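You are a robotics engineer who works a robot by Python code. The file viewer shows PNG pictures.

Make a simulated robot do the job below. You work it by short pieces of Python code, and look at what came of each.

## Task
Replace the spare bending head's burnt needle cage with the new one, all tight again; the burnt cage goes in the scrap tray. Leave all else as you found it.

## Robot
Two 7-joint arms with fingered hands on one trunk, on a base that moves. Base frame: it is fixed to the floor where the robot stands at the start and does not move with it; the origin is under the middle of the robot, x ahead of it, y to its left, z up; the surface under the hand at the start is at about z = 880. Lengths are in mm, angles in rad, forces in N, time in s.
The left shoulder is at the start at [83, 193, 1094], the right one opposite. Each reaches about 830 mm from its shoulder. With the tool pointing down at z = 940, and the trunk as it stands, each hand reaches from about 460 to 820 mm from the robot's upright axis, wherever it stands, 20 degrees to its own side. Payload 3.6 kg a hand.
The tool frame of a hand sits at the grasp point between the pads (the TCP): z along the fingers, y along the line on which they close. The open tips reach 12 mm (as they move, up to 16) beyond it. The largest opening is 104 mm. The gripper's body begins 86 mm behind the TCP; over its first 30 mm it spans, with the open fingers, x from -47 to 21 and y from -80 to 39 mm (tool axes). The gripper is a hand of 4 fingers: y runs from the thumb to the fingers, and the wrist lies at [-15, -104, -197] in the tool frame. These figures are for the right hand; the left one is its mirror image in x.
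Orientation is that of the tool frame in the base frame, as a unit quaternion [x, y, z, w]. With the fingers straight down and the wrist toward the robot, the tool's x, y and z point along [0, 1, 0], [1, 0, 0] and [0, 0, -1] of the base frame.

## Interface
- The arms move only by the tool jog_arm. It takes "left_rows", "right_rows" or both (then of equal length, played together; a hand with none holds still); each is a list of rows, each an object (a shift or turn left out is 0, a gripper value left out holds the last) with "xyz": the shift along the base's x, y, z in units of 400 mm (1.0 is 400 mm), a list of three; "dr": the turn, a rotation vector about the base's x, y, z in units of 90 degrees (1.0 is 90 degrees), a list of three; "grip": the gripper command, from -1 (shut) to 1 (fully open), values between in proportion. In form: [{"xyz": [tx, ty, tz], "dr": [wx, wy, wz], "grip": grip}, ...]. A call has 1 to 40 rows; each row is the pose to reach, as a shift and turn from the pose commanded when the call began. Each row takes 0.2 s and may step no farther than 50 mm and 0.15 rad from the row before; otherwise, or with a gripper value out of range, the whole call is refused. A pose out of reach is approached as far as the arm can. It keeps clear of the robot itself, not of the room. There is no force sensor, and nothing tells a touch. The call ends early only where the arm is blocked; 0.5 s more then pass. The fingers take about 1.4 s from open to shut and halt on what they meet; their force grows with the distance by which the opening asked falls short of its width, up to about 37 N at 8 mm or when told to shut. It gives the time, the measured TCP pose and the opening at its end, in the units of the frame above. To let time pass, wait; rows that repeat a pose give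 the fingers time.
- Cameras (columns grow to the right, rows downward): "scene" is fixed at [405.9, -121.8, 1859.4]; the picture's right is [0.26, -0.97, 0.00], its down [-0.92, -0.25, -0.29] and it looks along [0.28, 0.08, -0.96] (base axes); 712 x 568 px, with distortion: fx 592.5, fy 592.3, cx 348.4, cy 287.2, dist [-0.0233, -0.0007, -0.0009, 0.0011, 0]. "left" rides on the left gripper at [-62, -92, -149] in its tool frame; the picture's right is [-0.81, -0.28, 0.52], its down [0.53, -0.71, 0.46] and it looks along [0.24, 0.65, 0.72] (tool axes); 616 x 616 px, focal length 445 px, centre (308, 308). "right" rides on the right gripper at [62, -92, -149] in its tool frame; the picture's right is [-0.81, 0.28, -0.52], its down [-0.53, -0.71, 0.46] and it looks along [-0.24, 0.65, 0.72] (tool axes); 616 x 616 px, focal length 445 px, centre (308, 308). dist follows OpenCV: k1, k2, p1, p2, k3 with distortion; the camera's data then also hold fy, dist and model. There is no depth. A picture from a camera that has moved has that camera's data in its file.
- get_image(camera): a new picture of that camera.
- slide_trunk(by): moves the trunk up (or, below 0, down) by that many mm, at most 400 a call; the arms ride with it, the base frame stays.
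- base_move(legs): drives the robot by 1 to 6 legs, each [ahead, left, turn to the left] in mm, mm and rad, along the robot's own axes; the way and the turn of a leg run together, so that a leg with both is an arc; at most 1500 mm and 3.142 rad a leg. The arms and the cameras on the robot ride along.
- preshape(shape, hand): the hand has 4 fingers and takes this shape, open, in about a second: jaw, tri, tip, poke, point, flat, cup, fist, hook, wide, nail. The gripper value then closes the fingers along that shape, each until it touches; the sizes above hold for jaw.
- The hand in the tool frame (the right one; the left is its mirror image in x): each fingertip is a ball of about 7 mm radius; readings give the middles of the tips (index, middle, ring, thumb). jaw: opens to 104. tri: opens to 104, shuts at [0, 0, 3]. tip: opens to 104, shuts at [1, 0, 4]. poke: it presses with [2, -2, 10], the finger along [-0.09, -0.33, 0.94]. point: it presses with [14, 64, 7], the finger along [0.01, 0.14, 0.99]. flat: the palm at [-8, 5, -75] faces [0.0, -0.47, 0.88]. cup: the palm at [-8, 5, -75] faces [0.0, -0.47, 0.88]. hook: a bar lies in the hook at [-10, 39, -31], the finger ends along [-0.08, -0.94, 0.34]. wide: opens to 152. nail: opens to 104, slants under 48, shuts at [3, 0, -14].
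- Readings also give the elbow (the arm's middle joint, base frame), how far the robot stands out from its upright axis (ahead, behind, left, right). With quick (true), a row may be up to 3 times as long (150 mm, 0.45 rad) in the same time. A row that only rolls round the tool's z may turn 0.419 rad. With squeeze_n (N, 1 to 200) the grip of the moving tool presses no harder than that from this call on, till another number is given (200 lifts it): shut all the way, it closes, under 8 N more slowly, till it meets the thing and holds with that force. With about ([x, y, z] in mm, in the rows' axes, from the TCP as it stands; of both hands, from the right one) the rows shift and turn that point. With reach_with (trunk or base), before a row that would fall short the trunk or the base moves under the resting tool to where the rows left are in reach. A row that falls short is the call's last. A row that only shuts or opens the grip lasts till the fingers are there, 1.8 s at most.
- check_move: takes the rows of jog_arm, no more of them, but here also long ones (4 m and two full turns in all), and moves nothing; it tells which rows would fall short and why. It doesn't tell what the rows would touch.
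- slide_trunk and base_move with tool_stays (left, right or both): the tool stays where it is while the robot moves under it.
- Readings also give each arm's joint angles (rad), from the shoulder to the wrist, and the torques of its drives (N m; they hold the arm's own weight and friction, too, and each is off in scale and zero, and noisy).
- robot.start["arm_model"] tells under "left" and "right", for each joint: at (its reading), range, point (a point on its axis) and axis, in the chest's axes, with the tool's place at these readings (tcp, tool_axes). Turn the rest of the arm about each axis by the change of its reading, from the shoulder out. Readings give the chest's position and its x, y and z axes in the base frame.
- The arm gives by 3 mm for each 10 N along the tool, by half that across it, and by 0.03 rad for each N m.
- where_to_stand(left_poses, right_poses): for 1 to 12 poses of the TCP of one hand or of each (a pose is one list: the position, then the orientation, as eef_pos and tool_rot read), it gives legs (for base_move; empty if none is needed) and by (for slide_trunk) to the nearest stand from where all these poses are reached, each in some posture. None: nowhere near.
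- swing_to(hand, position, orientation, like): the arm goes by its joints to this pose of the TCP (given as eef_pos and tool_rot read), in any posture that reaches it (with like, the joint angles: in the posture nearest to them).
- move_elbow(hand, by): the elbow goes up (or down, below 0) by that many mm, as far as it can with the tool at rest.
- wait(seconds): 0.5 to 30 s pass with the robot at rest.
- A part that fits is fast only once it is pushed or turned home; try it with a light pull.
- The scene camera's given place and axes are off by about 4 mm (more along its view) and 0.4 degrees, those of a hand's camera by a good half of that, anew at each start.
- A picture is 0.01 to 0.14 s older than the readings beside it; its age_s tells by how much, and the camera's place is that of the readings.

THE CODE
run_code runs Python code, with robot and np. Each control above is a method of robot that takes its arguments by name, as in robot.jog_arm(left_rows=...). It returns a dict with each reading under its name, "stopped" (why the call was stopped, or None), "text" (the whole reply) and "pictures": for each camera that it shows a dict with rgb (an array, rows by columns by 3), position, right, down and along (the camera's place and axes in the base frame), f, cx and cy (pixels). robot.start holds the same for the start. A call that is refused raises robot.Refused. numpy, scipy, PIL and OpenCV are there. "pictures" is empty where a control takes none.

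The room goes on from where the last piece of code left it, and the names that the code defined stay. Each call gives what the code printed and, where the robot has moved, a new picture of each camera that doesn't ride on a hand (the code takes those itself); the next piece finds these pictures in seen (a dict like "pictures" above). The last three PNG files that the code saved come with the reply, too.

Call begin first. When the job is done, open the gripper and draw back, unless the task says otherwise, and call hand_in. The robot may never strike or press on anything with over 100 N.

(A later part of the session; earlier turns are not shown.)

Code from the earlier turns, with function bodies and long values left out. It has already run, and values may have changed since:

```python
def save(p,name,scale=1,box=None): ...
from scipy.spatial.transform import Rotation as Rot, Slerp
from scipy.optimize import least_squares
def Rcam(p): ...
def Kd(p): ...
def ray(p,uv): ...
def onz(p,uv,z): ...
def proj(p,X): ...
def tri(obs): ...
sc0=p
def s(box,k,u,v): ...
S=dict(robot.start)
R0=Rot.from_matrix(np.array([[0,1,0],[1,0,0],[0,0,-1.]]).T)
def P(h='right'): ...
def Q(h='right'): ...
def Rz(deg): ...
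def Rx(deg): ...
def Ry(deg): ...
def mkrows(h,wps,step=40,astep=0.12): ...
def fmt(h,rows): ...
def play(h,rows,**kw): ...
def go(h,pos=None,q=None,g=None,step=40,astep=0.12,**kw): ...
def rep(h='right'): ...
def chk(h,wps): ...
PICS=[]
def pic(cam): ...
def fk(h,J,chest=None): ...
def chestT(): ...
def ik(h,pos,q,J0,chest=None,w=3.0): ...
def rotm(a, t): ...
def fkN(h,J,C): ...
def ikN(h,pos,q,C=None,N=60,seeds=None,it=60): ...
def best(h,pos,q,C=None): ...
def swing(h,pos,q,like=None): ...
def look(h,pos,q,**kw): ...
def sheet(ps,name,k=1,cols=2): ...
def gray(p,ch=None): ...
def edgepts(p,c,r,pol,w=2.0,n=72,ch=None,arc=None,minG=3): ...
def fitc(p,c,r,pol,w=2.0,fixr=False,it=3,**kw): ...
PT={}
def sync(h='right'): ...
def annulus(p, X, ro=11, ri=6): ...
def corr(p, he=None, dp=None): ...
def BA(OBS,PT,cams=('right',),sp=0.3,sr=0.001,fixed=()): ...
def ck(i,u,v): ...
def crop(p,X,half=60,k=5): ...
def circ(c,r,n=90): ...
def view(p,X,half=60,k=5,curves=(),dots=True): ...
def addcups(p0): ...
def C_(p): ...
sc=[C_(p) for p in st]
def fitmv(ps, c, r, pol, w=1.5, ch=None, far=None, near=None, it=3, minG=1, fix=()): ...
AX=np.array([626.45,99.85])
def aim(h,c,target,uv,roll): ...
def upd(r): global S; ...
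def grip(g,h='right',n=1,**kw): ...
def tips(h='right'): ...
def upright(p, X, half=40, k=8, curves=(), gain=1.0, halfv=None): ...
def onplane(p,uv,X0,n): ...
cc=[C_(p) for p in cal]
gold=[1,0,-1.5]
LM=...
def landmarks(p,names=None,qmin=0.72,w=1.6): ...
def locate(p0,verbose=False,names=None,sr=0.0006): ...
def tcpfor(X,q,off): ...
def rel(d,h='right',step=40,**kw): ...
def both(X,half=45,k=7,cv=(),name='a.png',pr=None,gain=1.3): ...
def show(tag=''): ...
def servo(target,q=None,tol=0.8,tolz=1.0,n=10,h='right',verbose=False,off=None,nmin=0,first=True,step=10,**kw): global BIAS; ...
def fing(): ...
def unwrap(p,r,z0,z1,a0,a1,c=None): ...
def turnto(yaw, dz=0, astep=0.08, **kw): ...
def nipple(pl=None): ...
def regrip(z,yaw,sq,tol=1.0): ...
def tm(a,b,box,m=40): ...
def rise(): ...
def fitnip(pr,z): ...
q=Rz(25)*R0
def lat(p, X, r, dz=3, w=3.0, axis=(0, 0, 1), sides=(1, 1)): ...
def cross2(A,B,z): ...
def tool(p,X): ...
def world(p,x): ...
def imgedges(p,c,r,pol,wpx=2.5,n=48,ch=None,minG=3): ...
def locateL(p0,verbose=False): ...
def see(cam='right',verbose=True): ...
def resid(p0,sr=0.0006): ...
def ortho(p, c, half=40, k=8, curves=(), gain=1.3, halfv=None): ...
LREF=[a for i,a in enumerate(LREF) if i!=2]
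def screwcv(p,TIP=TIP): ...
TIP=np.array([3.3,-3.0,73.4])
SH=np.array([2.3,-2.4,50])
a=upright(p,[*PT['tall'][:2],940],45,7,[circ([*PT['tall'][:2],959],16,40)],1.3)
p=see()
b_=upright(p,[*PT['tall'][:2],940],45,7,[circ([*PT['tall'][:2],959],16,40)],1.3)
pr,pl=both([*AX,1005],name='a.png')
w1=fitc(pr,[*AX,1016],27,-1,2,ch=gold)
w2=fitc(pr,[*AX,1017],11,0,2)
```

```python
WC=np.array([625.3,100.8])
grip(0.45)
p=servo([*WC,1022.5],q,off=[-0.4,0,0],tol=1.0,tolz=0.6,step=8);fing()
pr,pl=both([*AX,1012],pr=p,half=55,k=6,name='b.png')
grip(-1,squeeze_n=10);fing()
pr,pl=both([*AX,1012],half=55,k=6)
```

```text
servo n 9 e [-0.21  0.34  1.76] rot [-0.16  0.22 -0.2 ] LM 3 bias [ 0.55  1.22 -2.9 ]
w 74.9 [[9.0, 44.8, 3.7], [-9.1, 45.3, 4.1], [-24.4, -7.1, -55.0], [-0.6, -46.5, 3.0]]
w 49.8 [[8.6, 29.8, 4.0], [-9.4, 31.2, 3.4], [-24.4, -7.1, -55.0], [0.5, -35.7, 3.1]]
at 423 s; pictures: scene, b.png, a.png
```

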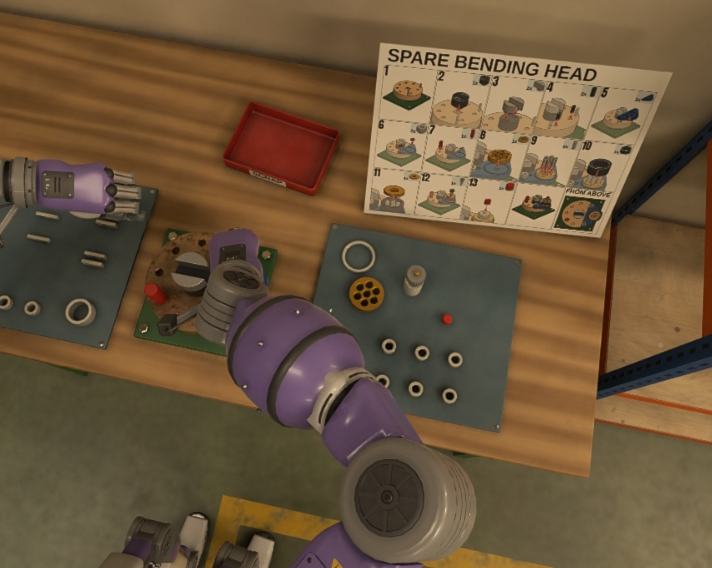

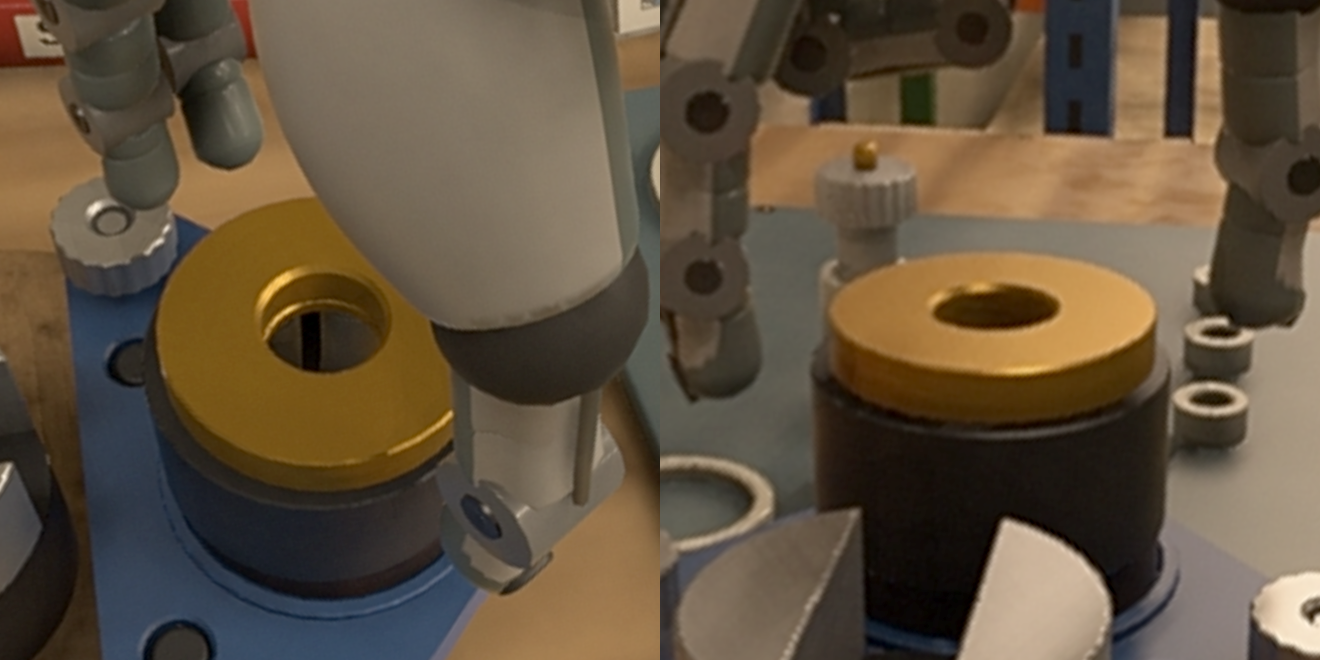

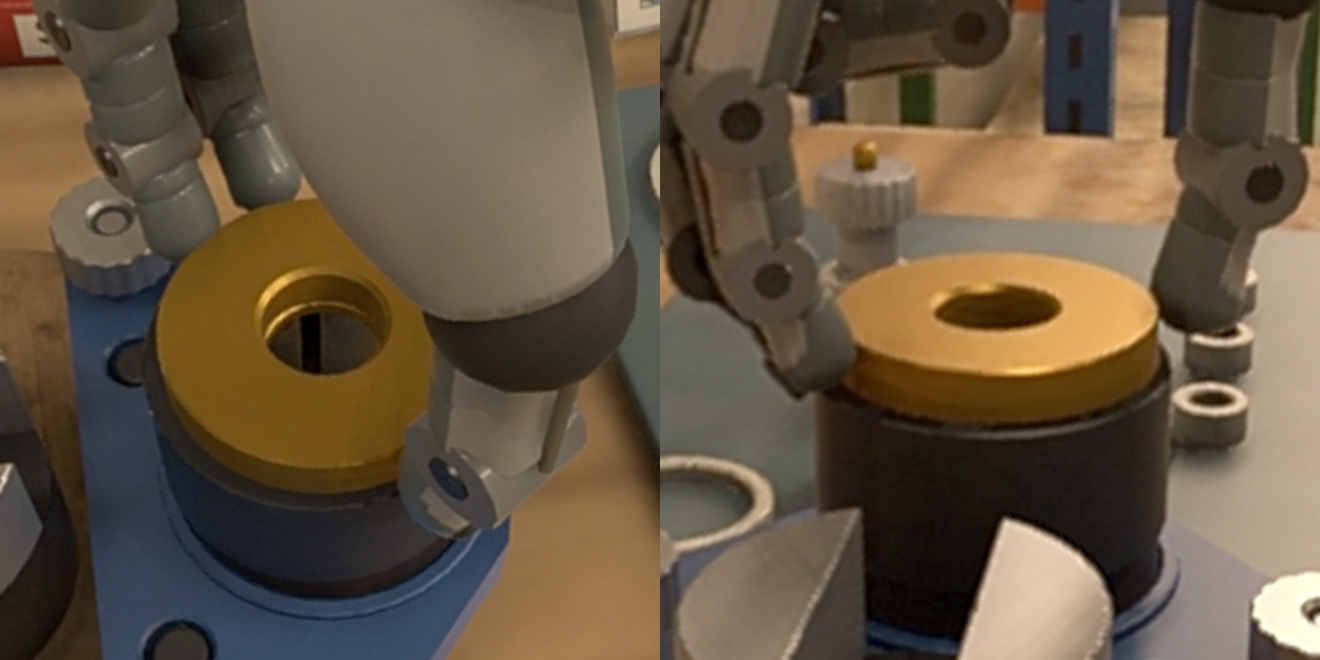

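```python
upd(robot.wait(seconds=1));fing()
pg=see();print(tool(pg,[*WC,1017]))
rel([0,0,5],step=1.5);fing()
pr,pl=both([*AX,1012],half=55,k=6)
```

```text
w 46.7 [[8.6, 29.8, 4.0], [-9.3, 30.8, 4.7], [-24.6, -5.7, -62.9], [-0.4, -33.3, 3.2]]
  loc right ['nutA', 'nutB', 'ring'] dp [ 0.08  1.45 -1.43] tcp [ 626.58  101.55 1022.17] res 0.78
[-0.14 -1.5   5.17]
w 46.3 [[8.5, 30.2, 4.4], [-9.3, 30.8, 4.7], [-25.3, -5.6, -64.7], [-0.4, -33.3, 3.2]]
at 426 s; pictures: scene, a.png
```

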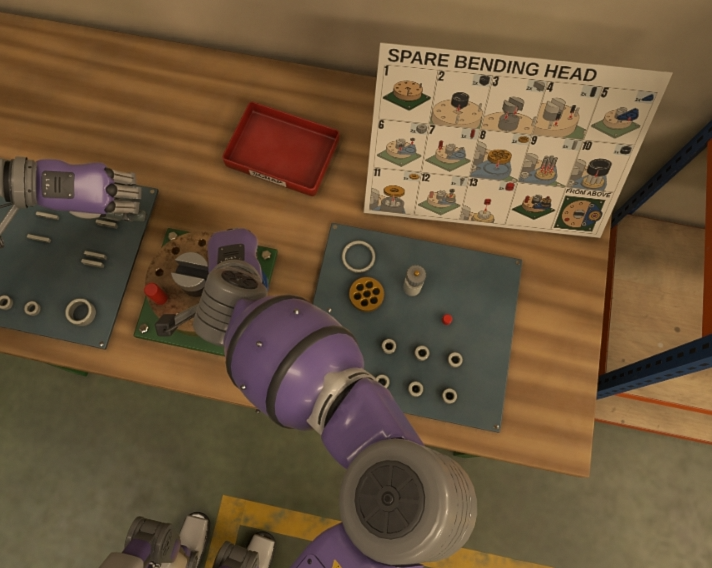

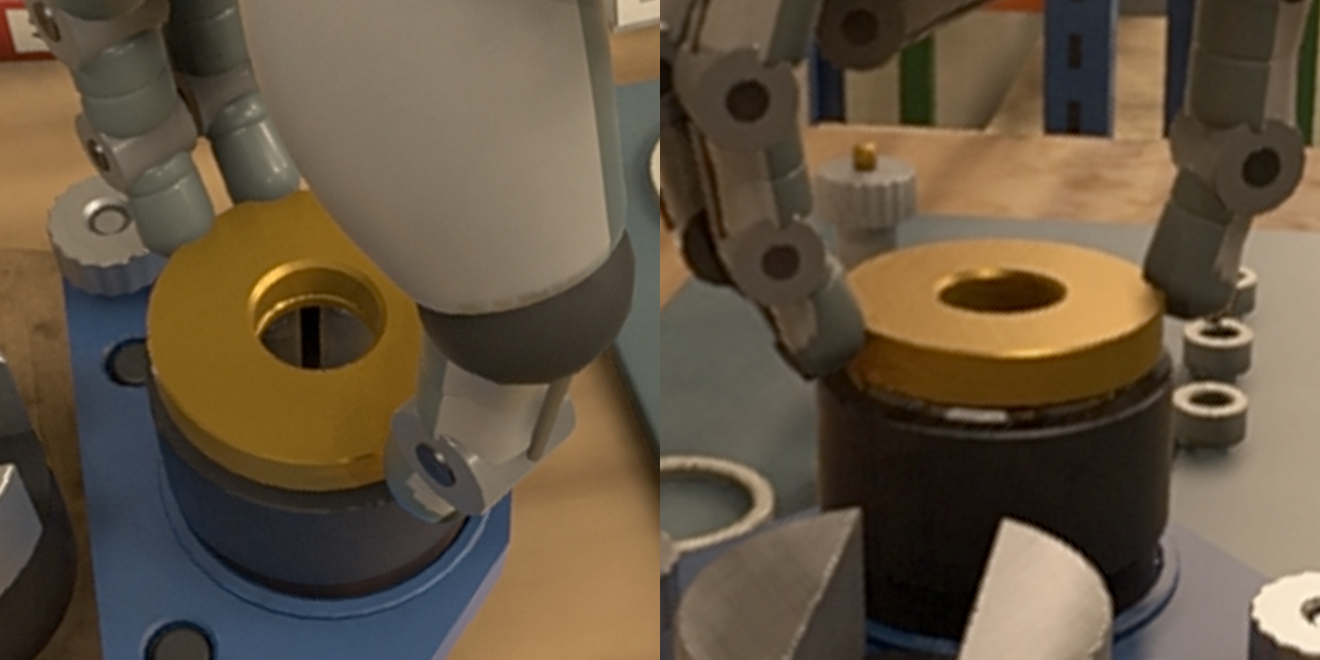

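```python
rel([0,0,12],step=3);rel([0,0,70],step=10);fing()
pr=see();pl=see('left');X=world(pr,[0,-1.5,5.2])
cv=[circ(X,27,60),circ(X-[0,0,9],27,60)]
sheet([upright(p,X,42,8,cv,1.4) for p in(pr,pl)]+[upright(p,[*AX,1000],42,8,(),1.6) for p in(pr,pl)],'a.png')
```

```text
w 46.2 [[7.5, 29.4, 4.0], [-9.3, 30.8, 4.7], [-25.3, -5.6, -64.7], [-0.4, -33.3, 3.2]]
  loc right ['nutA', 'nutB', 'ring'] dp [ 1.08  0.82 -0.51] tcp [ 625.08  101.82 1108.49] res 0.55
  locL n 17 dp [ 0.64 -0.51 -1.14] [-0.11  0.03  0.09] res 0.13
at 429 s; pictures: scene, a.png
```

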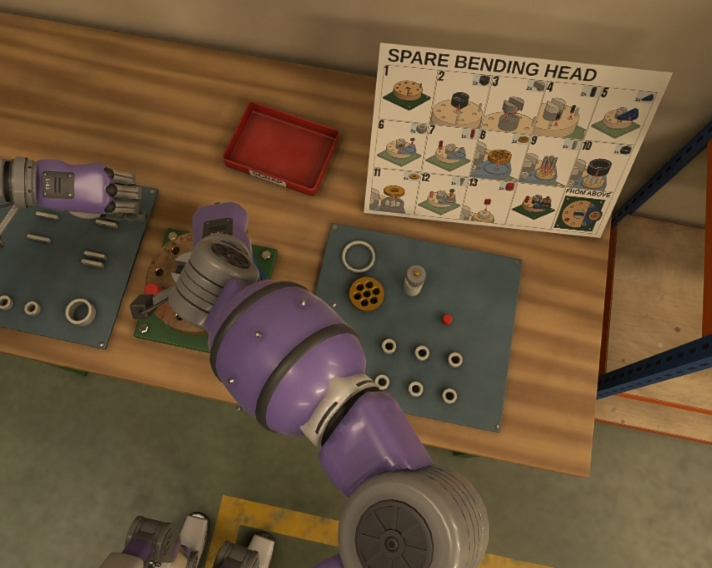

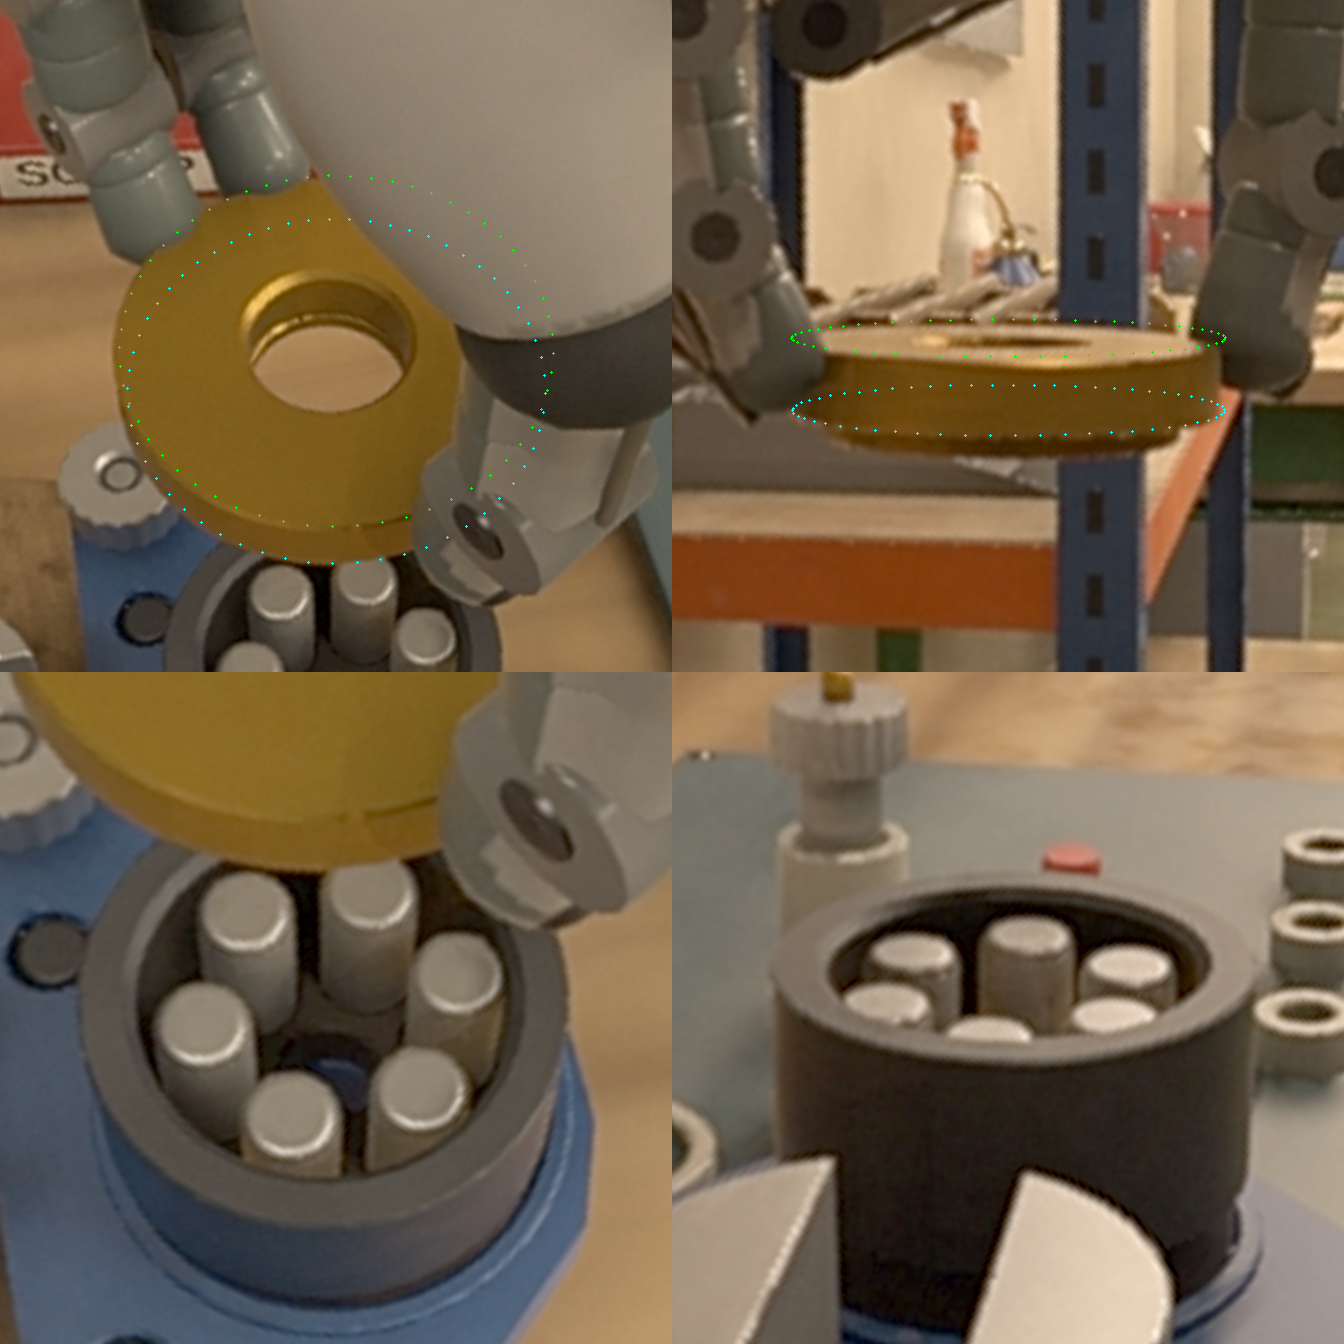

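```python
print('sheet BL',tri([(cc[0],np.array([187,136])/1.1),(cc[1],np.array([1031-677,217])/1.1),(corr(PICS[0]),np.array([431,468])/2)]))
print('sheet TL',tri([(sc[0],np.array([553,54])/1.1),(corr(PICS[0]),np.array([800,13])/2),(sc0,np.array([380,43.]))]))
WT=np.array([0.7,-1.6,5.8])
q=Rz(-30)*R0
print(chk('right',[((690,0,1080),q),((752,-53,1000),q),((752,-53,905),q)]))
```

```text
sheet BL (array([837.57, -40.31, 882.46]), [array([0.4, 0. ]), array([-0. ,  0.2]), array([-0.4, -0.3])])
sheet TL (array([ 982.48,  -16.14, 1143.26]), [array([-0.7, -0.5]), array([-1.5, -1.7]), array([1.9, 0.2])])
every row is in reach
right fingertips at the last pose, as now bent (base frame): [[782.0, -59.0, 899.0], [774.0, -74.0, 899.0], [736.0, -71.0, 968.0], [724.0, -35.0, 900.0]]
at 429 s; pictures: scene
```

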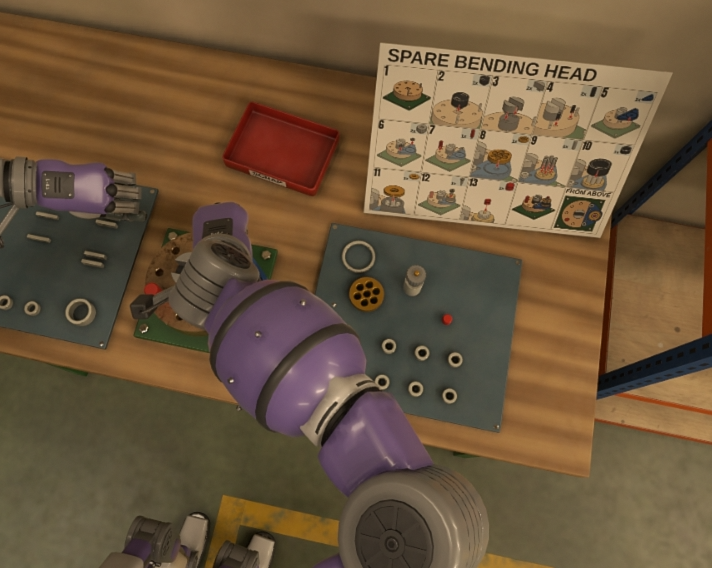

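```python
go('right',[700,-20,1090],q,step=25,astep=0.1)
p=servo([*PT['ring'][:2],940],q,off=WT,tol=1.5,tolz=2,step=20);fing();rep()
def wcv(p): X=world(p,WT);return [circ(X,27,50),circ(X,10.5,30),circ(PT['ring'],28.5,60)]
a=upright(p,[*PT['ring'][:2],915],55,6,wcv(p),1.3)
print(fitc(p,world(p,WT),10.5,0,2), world(p,WT))
p=servo([*PT['ring'][:2],907],q,off=WT,tol=1.0,tolz=1.5,step=8,n=6);fing();print(p['L'])
sheet([a,upright(p,[*PT['ring'][:2],900],55,6,wcv(p),1.3)],'a.png')
```

```text
servo n 1 e [-0.4  -0.18 -0.8 ] rot [ 0.16 -0.04 -0.41] LM 0 bias [ 0.84  1.59 -1.59]
w 0.0 [[9.6, 3.5, 4.2], [-8.5, 3.8, 3.5], [-24.7, -3.9, -66.0], [0.3, -2.7, 2.5]]
right pos [753.3 -54.1 946.6] err [ 1.12  1.73 -1.05] rot err(deg) [-0.16  0.04  0.41] w 0.0 J [ 1.96  0.41 -2.12  1.1   1.16 -0.96  1.5 ] t 434.0
(array([751.75, -52.37, 940.8 ]), np.float64(10.750121389000384), np.float64(0.3333333333333333)) [752.25 -52.72 940.8 ]
  servo n 4 e [-0.3   0.42 -0.9 ] rot [ 0.16 -0.04 -0.41] LM 0 bias [ 1.38  1.09 -2.41]
w 0.0 [[9.6, 3.5, 4.2], [-8.5, 3.8, 3.5], [-24.7, -3.9, -66.0], [0.3, -2.7, 2.5]]
[]
at 438 s; pictures: scene, a.png
```

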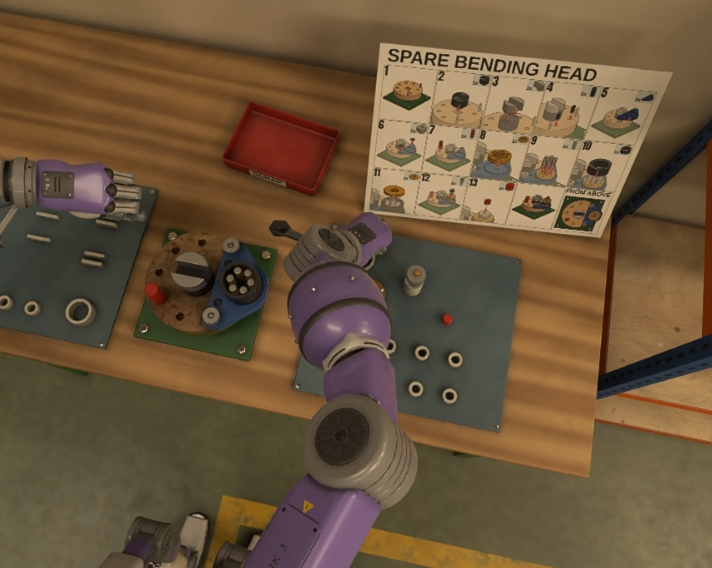

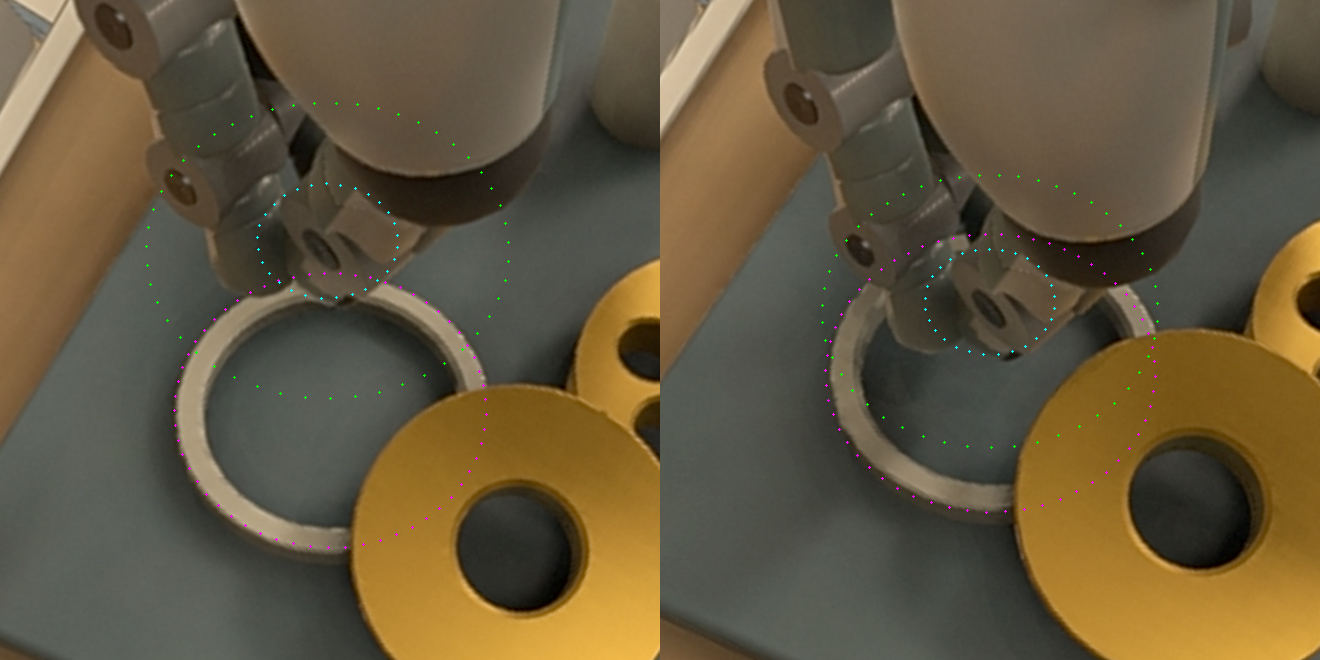

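```python
rel([0,0,60],step=15);grip(0.5)
vw=[]
for pos,yaw in[((690,-90,990),0),((720,-130,1010),50)]:
    go('right',pos,Rz(yaw)*R0,step=30);upd(robot.wait(seconds=0.5));vw.append(see())
sheet([upright(p,[715,-55,895],70,5,(),1.3) for p in vw],'a.png')
```

```text
loc right ['ring'] dp [0.22 0.39 0.1 ] tcp [689.92 -86.91 989.1 ] res 0.04
  loc right ['ring'] dp [ 1.43 -1.03  0.08] tcp [ 722.03 -130.53 1006.48] res 0.08
at 445 s; pictures: scene, a.png
```

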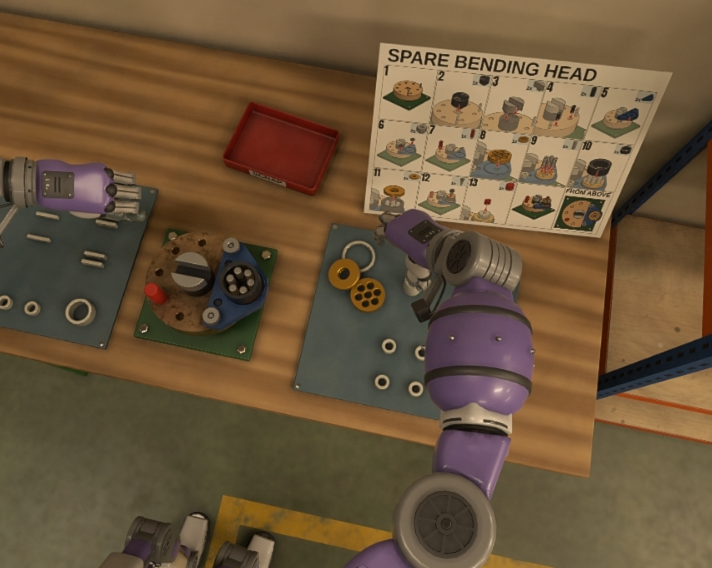

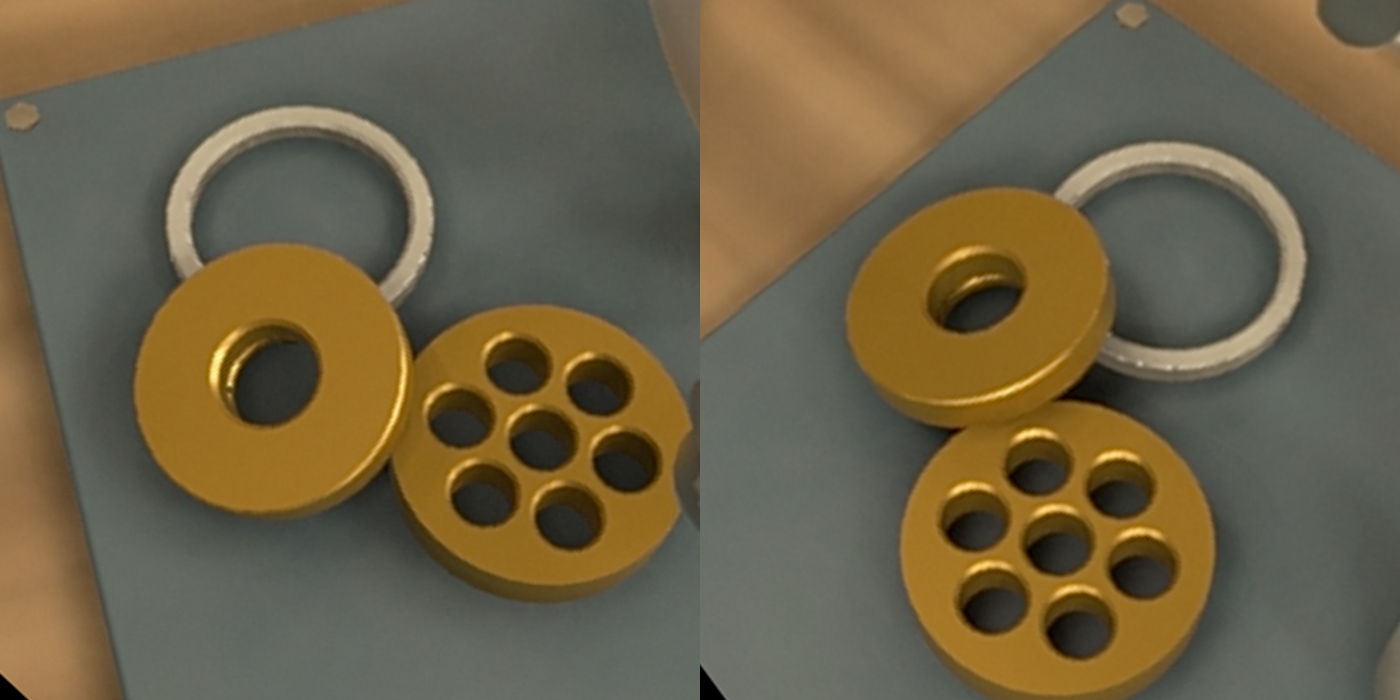

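```python
def circ3(c,n,r,m=60):
    n=np.array(n,float);n/=np.linalg.norm(n);a=np.cross(n,[1,0,0]);a/=np.linalg.norm(a);b=np.cross(n,a)
    th=np.linspace(0,2*np.pi,m,endpoint=False);return np.array(c)+r*(np.outer(np.cos(th),a)+np.outer(np.sin(th),b))
def fit3(obs,c,r,n=(0,0,1)):
    # obs: list of (picture, pixel list, radius or None)
    def f(x):
        nn=np.array([x[3],x[4],1.]);nn/=np.linalg.norm(nn);out=[]
        for p,U,rr_ in obs:
            d=ray(p,np.array(U,float));o=np.array(p['position']);X=o+d*(((x[:3]-o)@nn)/(d@nn))[:,None]
            out.append(np.linalg.norm(X-x[:3],axis=1)-(rr_ or r))
        return np.concatenate(out)
    s_=least_squares(f,np.r_[c,n[0]/n[2],n[1]/n[2]],loss='soft_l1',f_scale=0.3,x_scale=[1,1,1,.03,.03]);nn=np.r_[s_.x[3:],1]
    return s_.x[:3],nn/np.linalg.norm(nn),np.round(s_.fun,1)
U0,U1=[upright(p,[715,-55,895],70,5,(),1.3) for p in vw]
WCc,WN,res=fit3([(U0,[(135,390),(170,298),(225,255),(285,243),(350,268),(400,350),(403,390),(380,452),(325,500),(170,475)],26.8),
 (U1,[(147,315),(175,250),(240,202),(310,187),(370,210),(405,270),(385,335),(330,382),(270,402),(190,390)],26.8)],[712,-35,903],27)
print(WCc,WN,np.degrees(np.arccos(WN[2])),res)
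print(fitmv(vw,[687,-86,896.5],29,-1,3,ch=gold,far=80,fix=(2,)))
sheet([upright(p,[715,-55,895],70,5,[circ3(WCc,WN,27),circ3(WCc,WN,10.5),circ3(WCc-9*WN,WN,27)],1.3) for p in vw],'b.png')
# fingertip geometry at eye level of the side camera
q=Rz(15)*R0
go('right',[660,0,1110],q,step=30);go('right',[626,100,1115])
fs=[]
for g in(0.45,0.1,-0.3,-0.75):
    grip(g);upd(robot.wait(seconds=0.5));pr=see('right',False);pl=see('left',False);fing()
    cvs=[[world(pr,[0,y,z]) for y in np.arange(-50,50.1,2)] for z in(0,10,15)]+[[world(pr,t)] for t in np.array(S['right_fingertips'])[[0,1,3]]]
    fs.append(upright(pl,world(pr,[0,0,0]),60,10,cvs,1.4,halfv=18+2))
sheet(fs,'a.png',1,1)
```

```text
[710.61 -37.39 901.35] [-0.11  0.25  0.96] 15.892209168105136 [ 0.1 -0.2  0.1  0.2 -0.5 -0.5  0.3  0.8  0.8 -0.  -0.  -0.1 -0.1  0.4 -0.5  0.1  0.3 -0.1 -0.4 -0.4]
(array([687.28, -86.14, 896.5 ,  28.79]), 0.87)
w 73.4 [[8.2, 44.8, 3.7], [-8.0, 44.4, 3.4], [-24.7, -7.4, -55.6], [-0.3, -46.0, 3.2]]
w 56.8 [[8.8, 34.8, 4.0], [-8.8, 36.4, 4.0], [-24.7, -7.4, -55.6], [0.1, -36.7, 3.4]]
w 37.7 [[9.0, 25.8, 3.2], [-9.1, 25.8, 3.8], [-24.9, -7.8, -54.8], [0.6, -25.9, 2.2]]
w 13.1 [[9.0, 13.9, 4.5], [-9.2, 12.9, 2.9], [-24.3, -6.9, -55.2], [0.4, -13.8, 3.2]]
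at 455 s; pictures: scene, b.png, a.png
```

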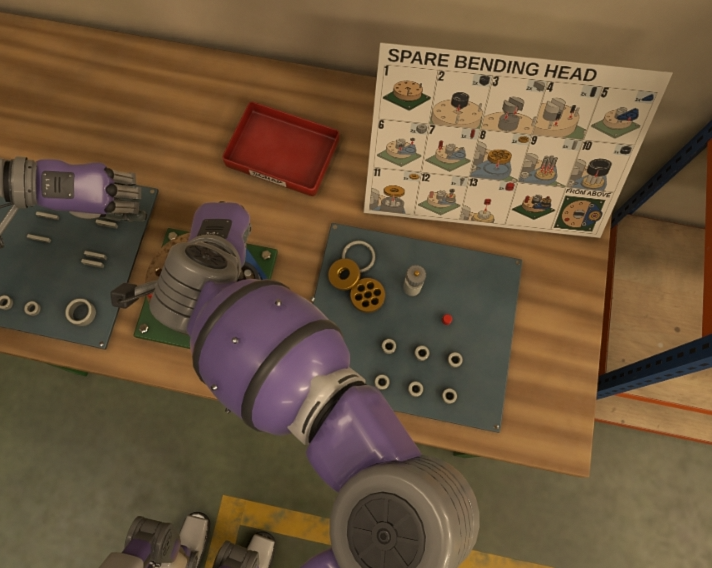

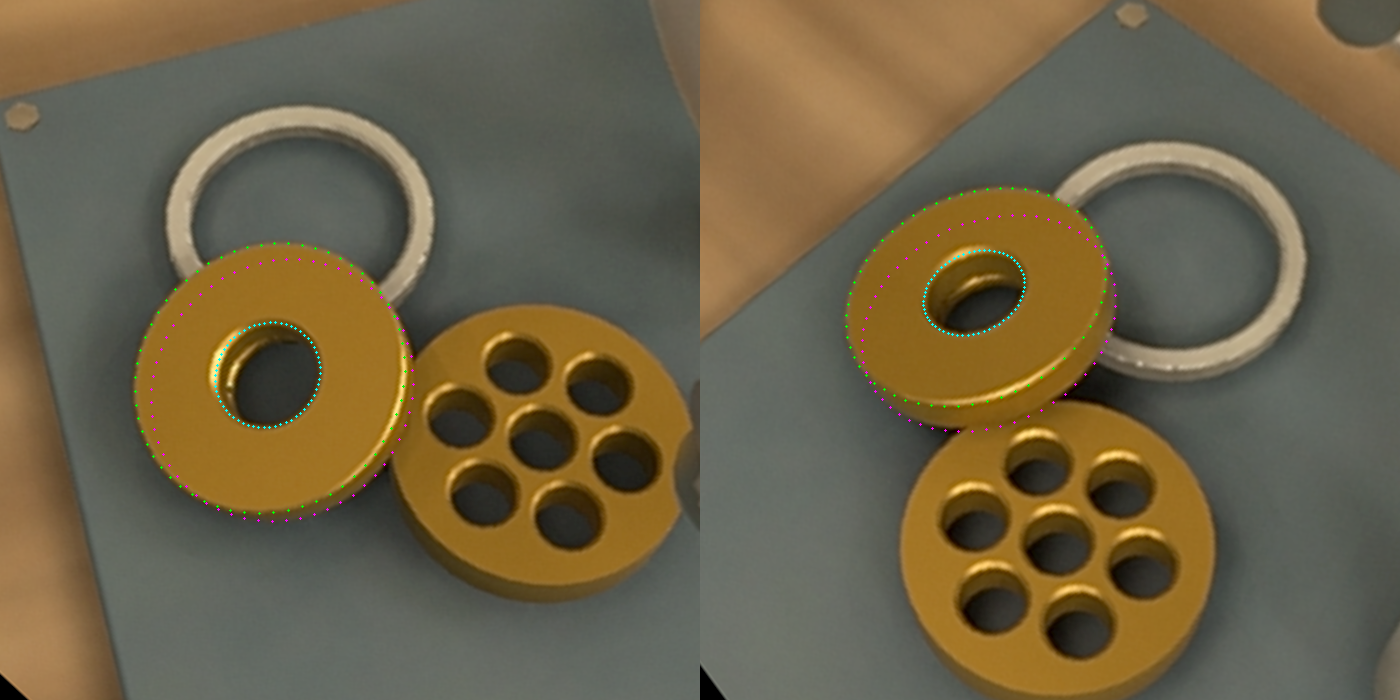

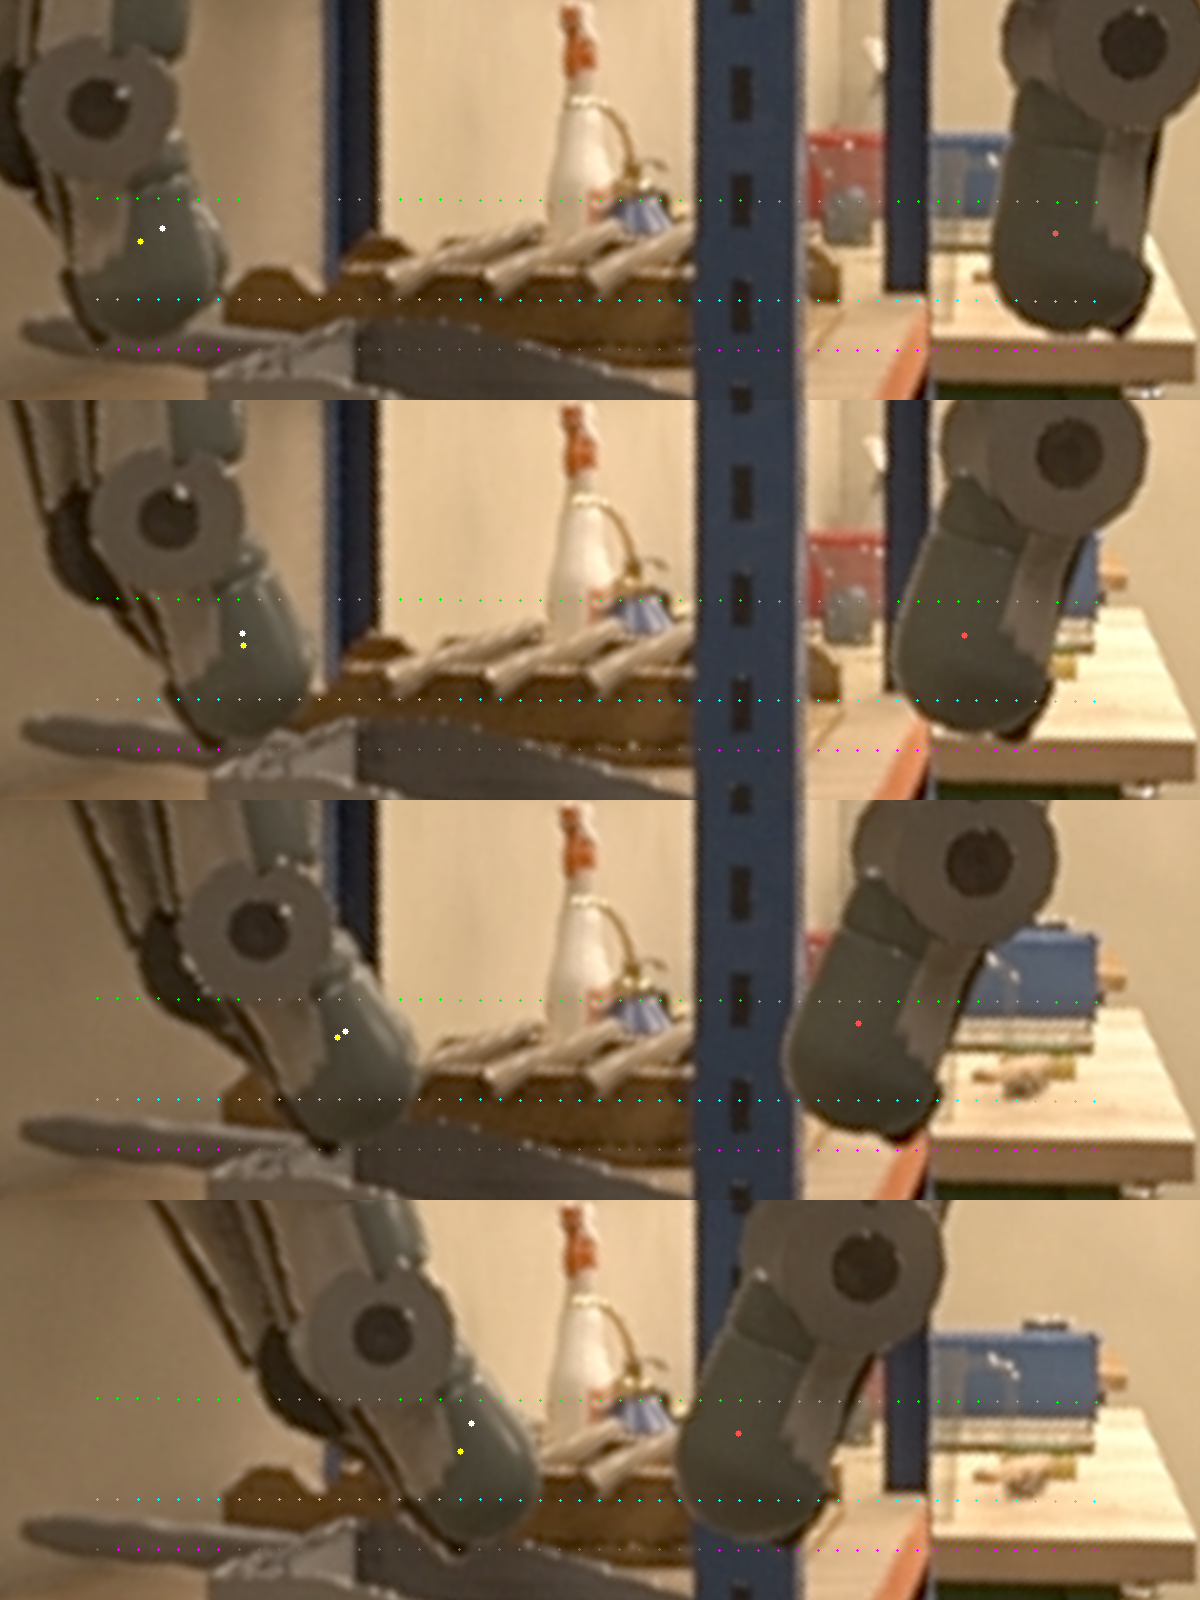

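```python
LM.pop('ring',None);LM['ring']=(28.5,-1,None)
tilt=Rot.align_vectors([WN],[[0,0,1]])[0]
q=Rot.from_rotvec(tilt.as_rotvec()*0.85)*Rz(17)*R0
WT=np.array([-0.4,-0.8,2.3])
T=WCc-q.apply(WT)
print('cam',T+q.apply([62,-92,-149]),'wrist',T+q.apply([-15,-104,-197]))
for t in([8.8,42,6.5],[-8.8,42,6.5],[0,-43,5.7],[8.8,32,6.5],[-8.8,32,6.5],[0,-34,5.7]):
    X=T+q.apply(t);print(t,X,'d cage',np.hypot(X[0]-687.3,X[1]+86.1).round(1),'d ring',np.hypot(*(X-PT['ring'])[:2]).round(1))
grip(0.37)
go('right',[690,-30,1090],Rz(17)*R0,step=30)
p=servo(WCc+[0,0,30],q,off=WT,tol=1.5,tolz=2,step=20);rep()
pl=see('left',False)
sheet([upright(p,WCc,60,6,[circ3(WCc,WN,27)],1.3),upright(pl,[640,0,1010],130,720/260,(),1.3)],'a.png')
```

```text
cam [ 591.45   25.98 1031.3 ] wrist [ 597.02  -39.06 1095.45]
[8.8, 42, 6.5] [749.3  -17.06 896.4 ] d cage 92.8 d ring 35.9
[-8.8, 42, 6.5] [754.25 -33.45 900.48] d cage 85.2 d ring 19.6
[0, -43, 5.7] [670.53 -50.21 896.7 ] d cage 39.6 d ring 81.4
[8.8, 32, 6.5] [739.75 -20.02 896.11] d cage 84.4 d ring 35.0
[-8.8, 32, 6.5] [744.7  -36.41 900.19] d cage 75.9 d ring 18.0
[0, -34, 5.7] [679.13 -47.55 896.96] d cage 39.4 d ring 72.9
  servo n 1 e [-0.27  0.01 -0.78] rot [-0.19  0.18 -0.14] LM 0 bias [ 0.6   0.68 -2.91]
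right pos [711.3 -36.3 934.3] err [ 0.77  0.67 -2.39] rot err(deg) [ 0.19 -0.18  0.14] w 71.7 J [ 1.98  0.61 -2.12  1.45  0.91 -0.69  0.95] t 460.0
at 460 s; pictures: scene, a.png
```

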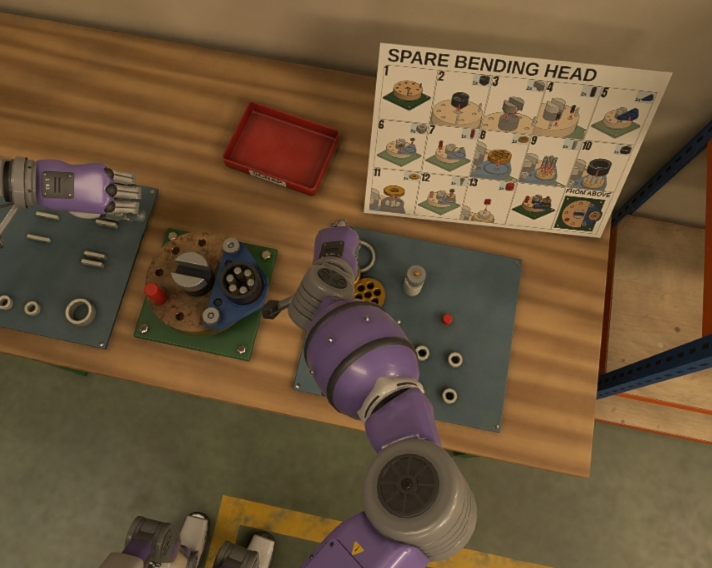

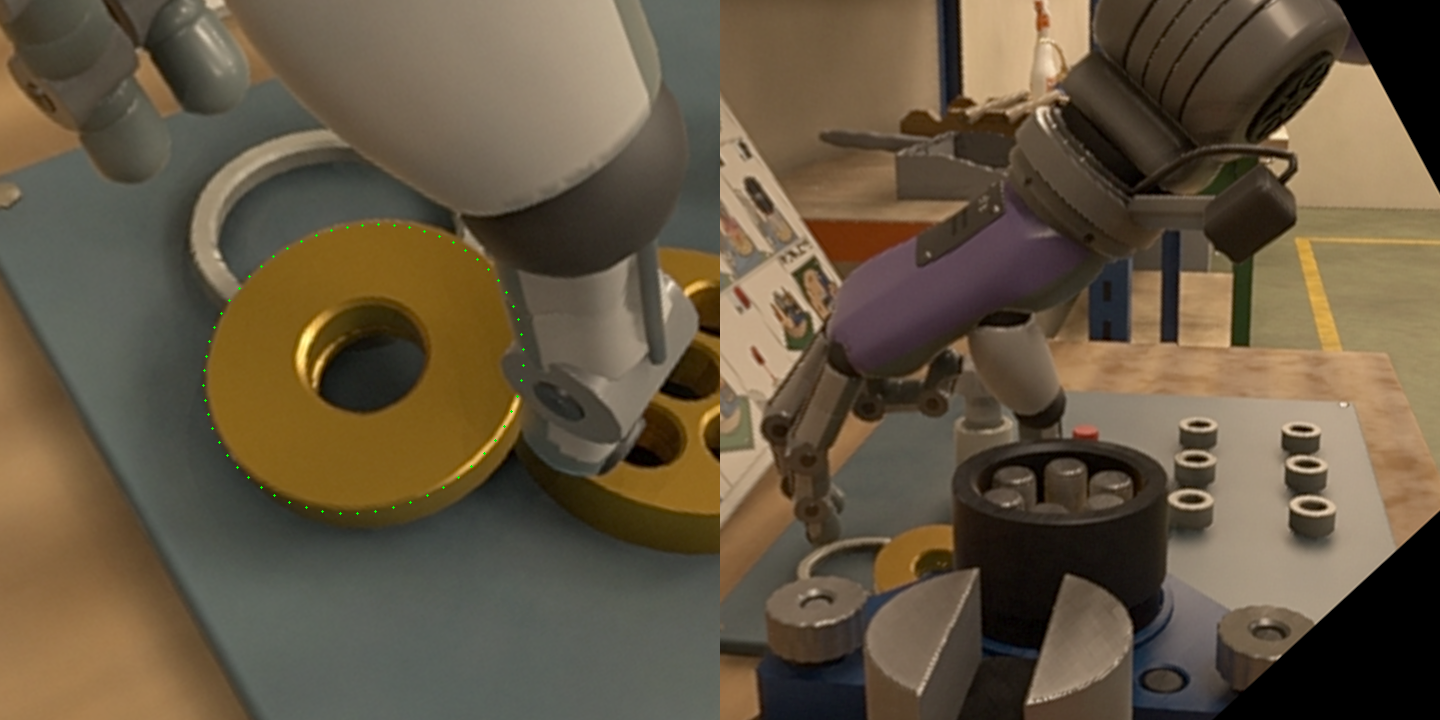

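```python
p=servo(WCc,q,off=WT,tol=1.2,tolz=0.8,step=6,n=6)
a=upright(p,WCc,55,6,[circ3(WCc,WN,27)],1.3)
grip(-1,squeeze_n=10);upd(robot.wait(seconds=1));fing()
p=see();b_=upright(p,WCc,55,6,[circ3(WCc,WN,27)],1.3)
rel([0,0,10],step=2.5);fing();p=see();X=world(p,WT);n_=p['Q'].apply([0,0,-1])
sheet([a,b_,upright(p,WCc,55,6,[circ3(X,n_,27)],1.3)],'a.png',0.8,3)
```

```text
servo n 2 e [-0.06 -0.7   0.32] rot [-0.26  0.09 -0.14] LM 0 bias [ 0.54  1.59 -2.15]
w 45.4 [[9.7, 28.0, 4.1], [-8.6, 29.6, 3.6], [-24.8, -5.6, -66.2], [0.5, -33.9, 3.2]]
  loc right [] dp [0. 0. 0.] tcp [711.1 -35.4 903.1] res None
w 45.1 [[9.7, 28.0, 4.1], [-8.6, 29.6, 3.6], [-24.8, -5.6, -66.2], [0.5, -33.9, 3.2]]
  loc right [] dp [0. 0. 0.] tcp [710.2 -36.  913.4] res None
at 467 s; pictures: scene, a.png
```

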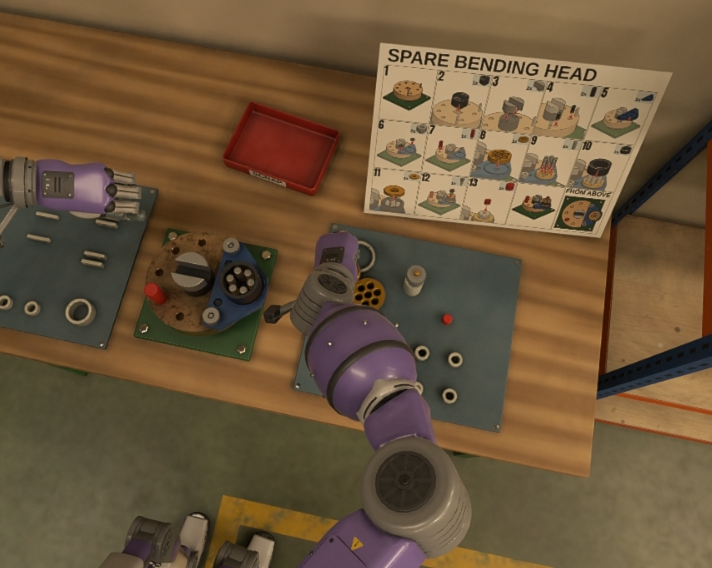

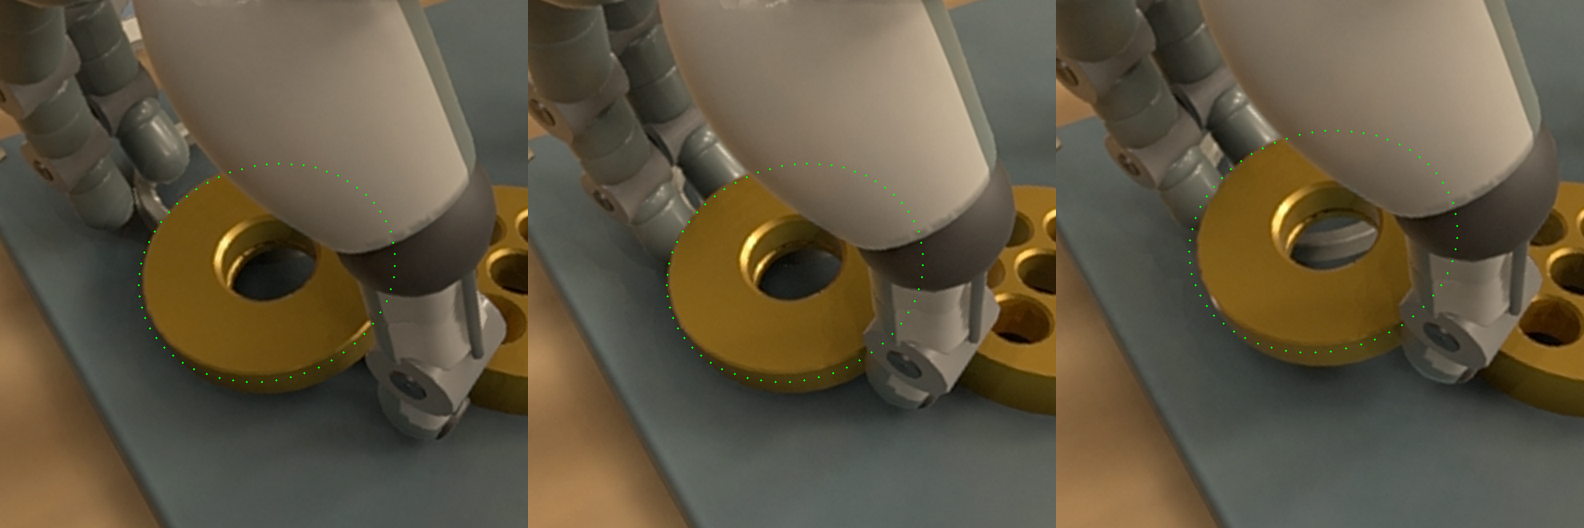

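```python
rel([0,0,12],step=4)
q=Rz(-30)*R0
go('right',[750,-53,926],q,step=8,astep=0.07);fing()
p=see();X=world(p,WT);n_=p['Q'].apply([0,0,-1])
print(fitc(p,X,27,-1,3,ch=gold),fitc(p,X,10.5,0,2.5),X)
v=upright(p,[*PT['ring'][:2],905],50,9,[circ3(X,n_,27),circ3(X,n_,10.5),circ(PT['ring'],28.5)],1.3);save(v,'a.png')
```

```text
w 45.1 [[9.7, 28.0, 4.1], [-8.6, 29.6, 3.6], [-24.8, -5.6, -66.2], [0.5, -33.9, 3.2]]
  loc right [] dp [0. 0. 0.] tcp [751.  -51.3 923.4] res None
(array([749.1 , -49.24, 921.1 ]), np.float64(26.03719151706587), np.float64(0.3472222222222222)) (array([748.87, -50.62, 921.1 ]), np.float64(10.983777840884303), np.float64(0.6527777777777778)) [750.11 -51.25 921.1 ]
at 471 s; pictures: scene, a.png
```

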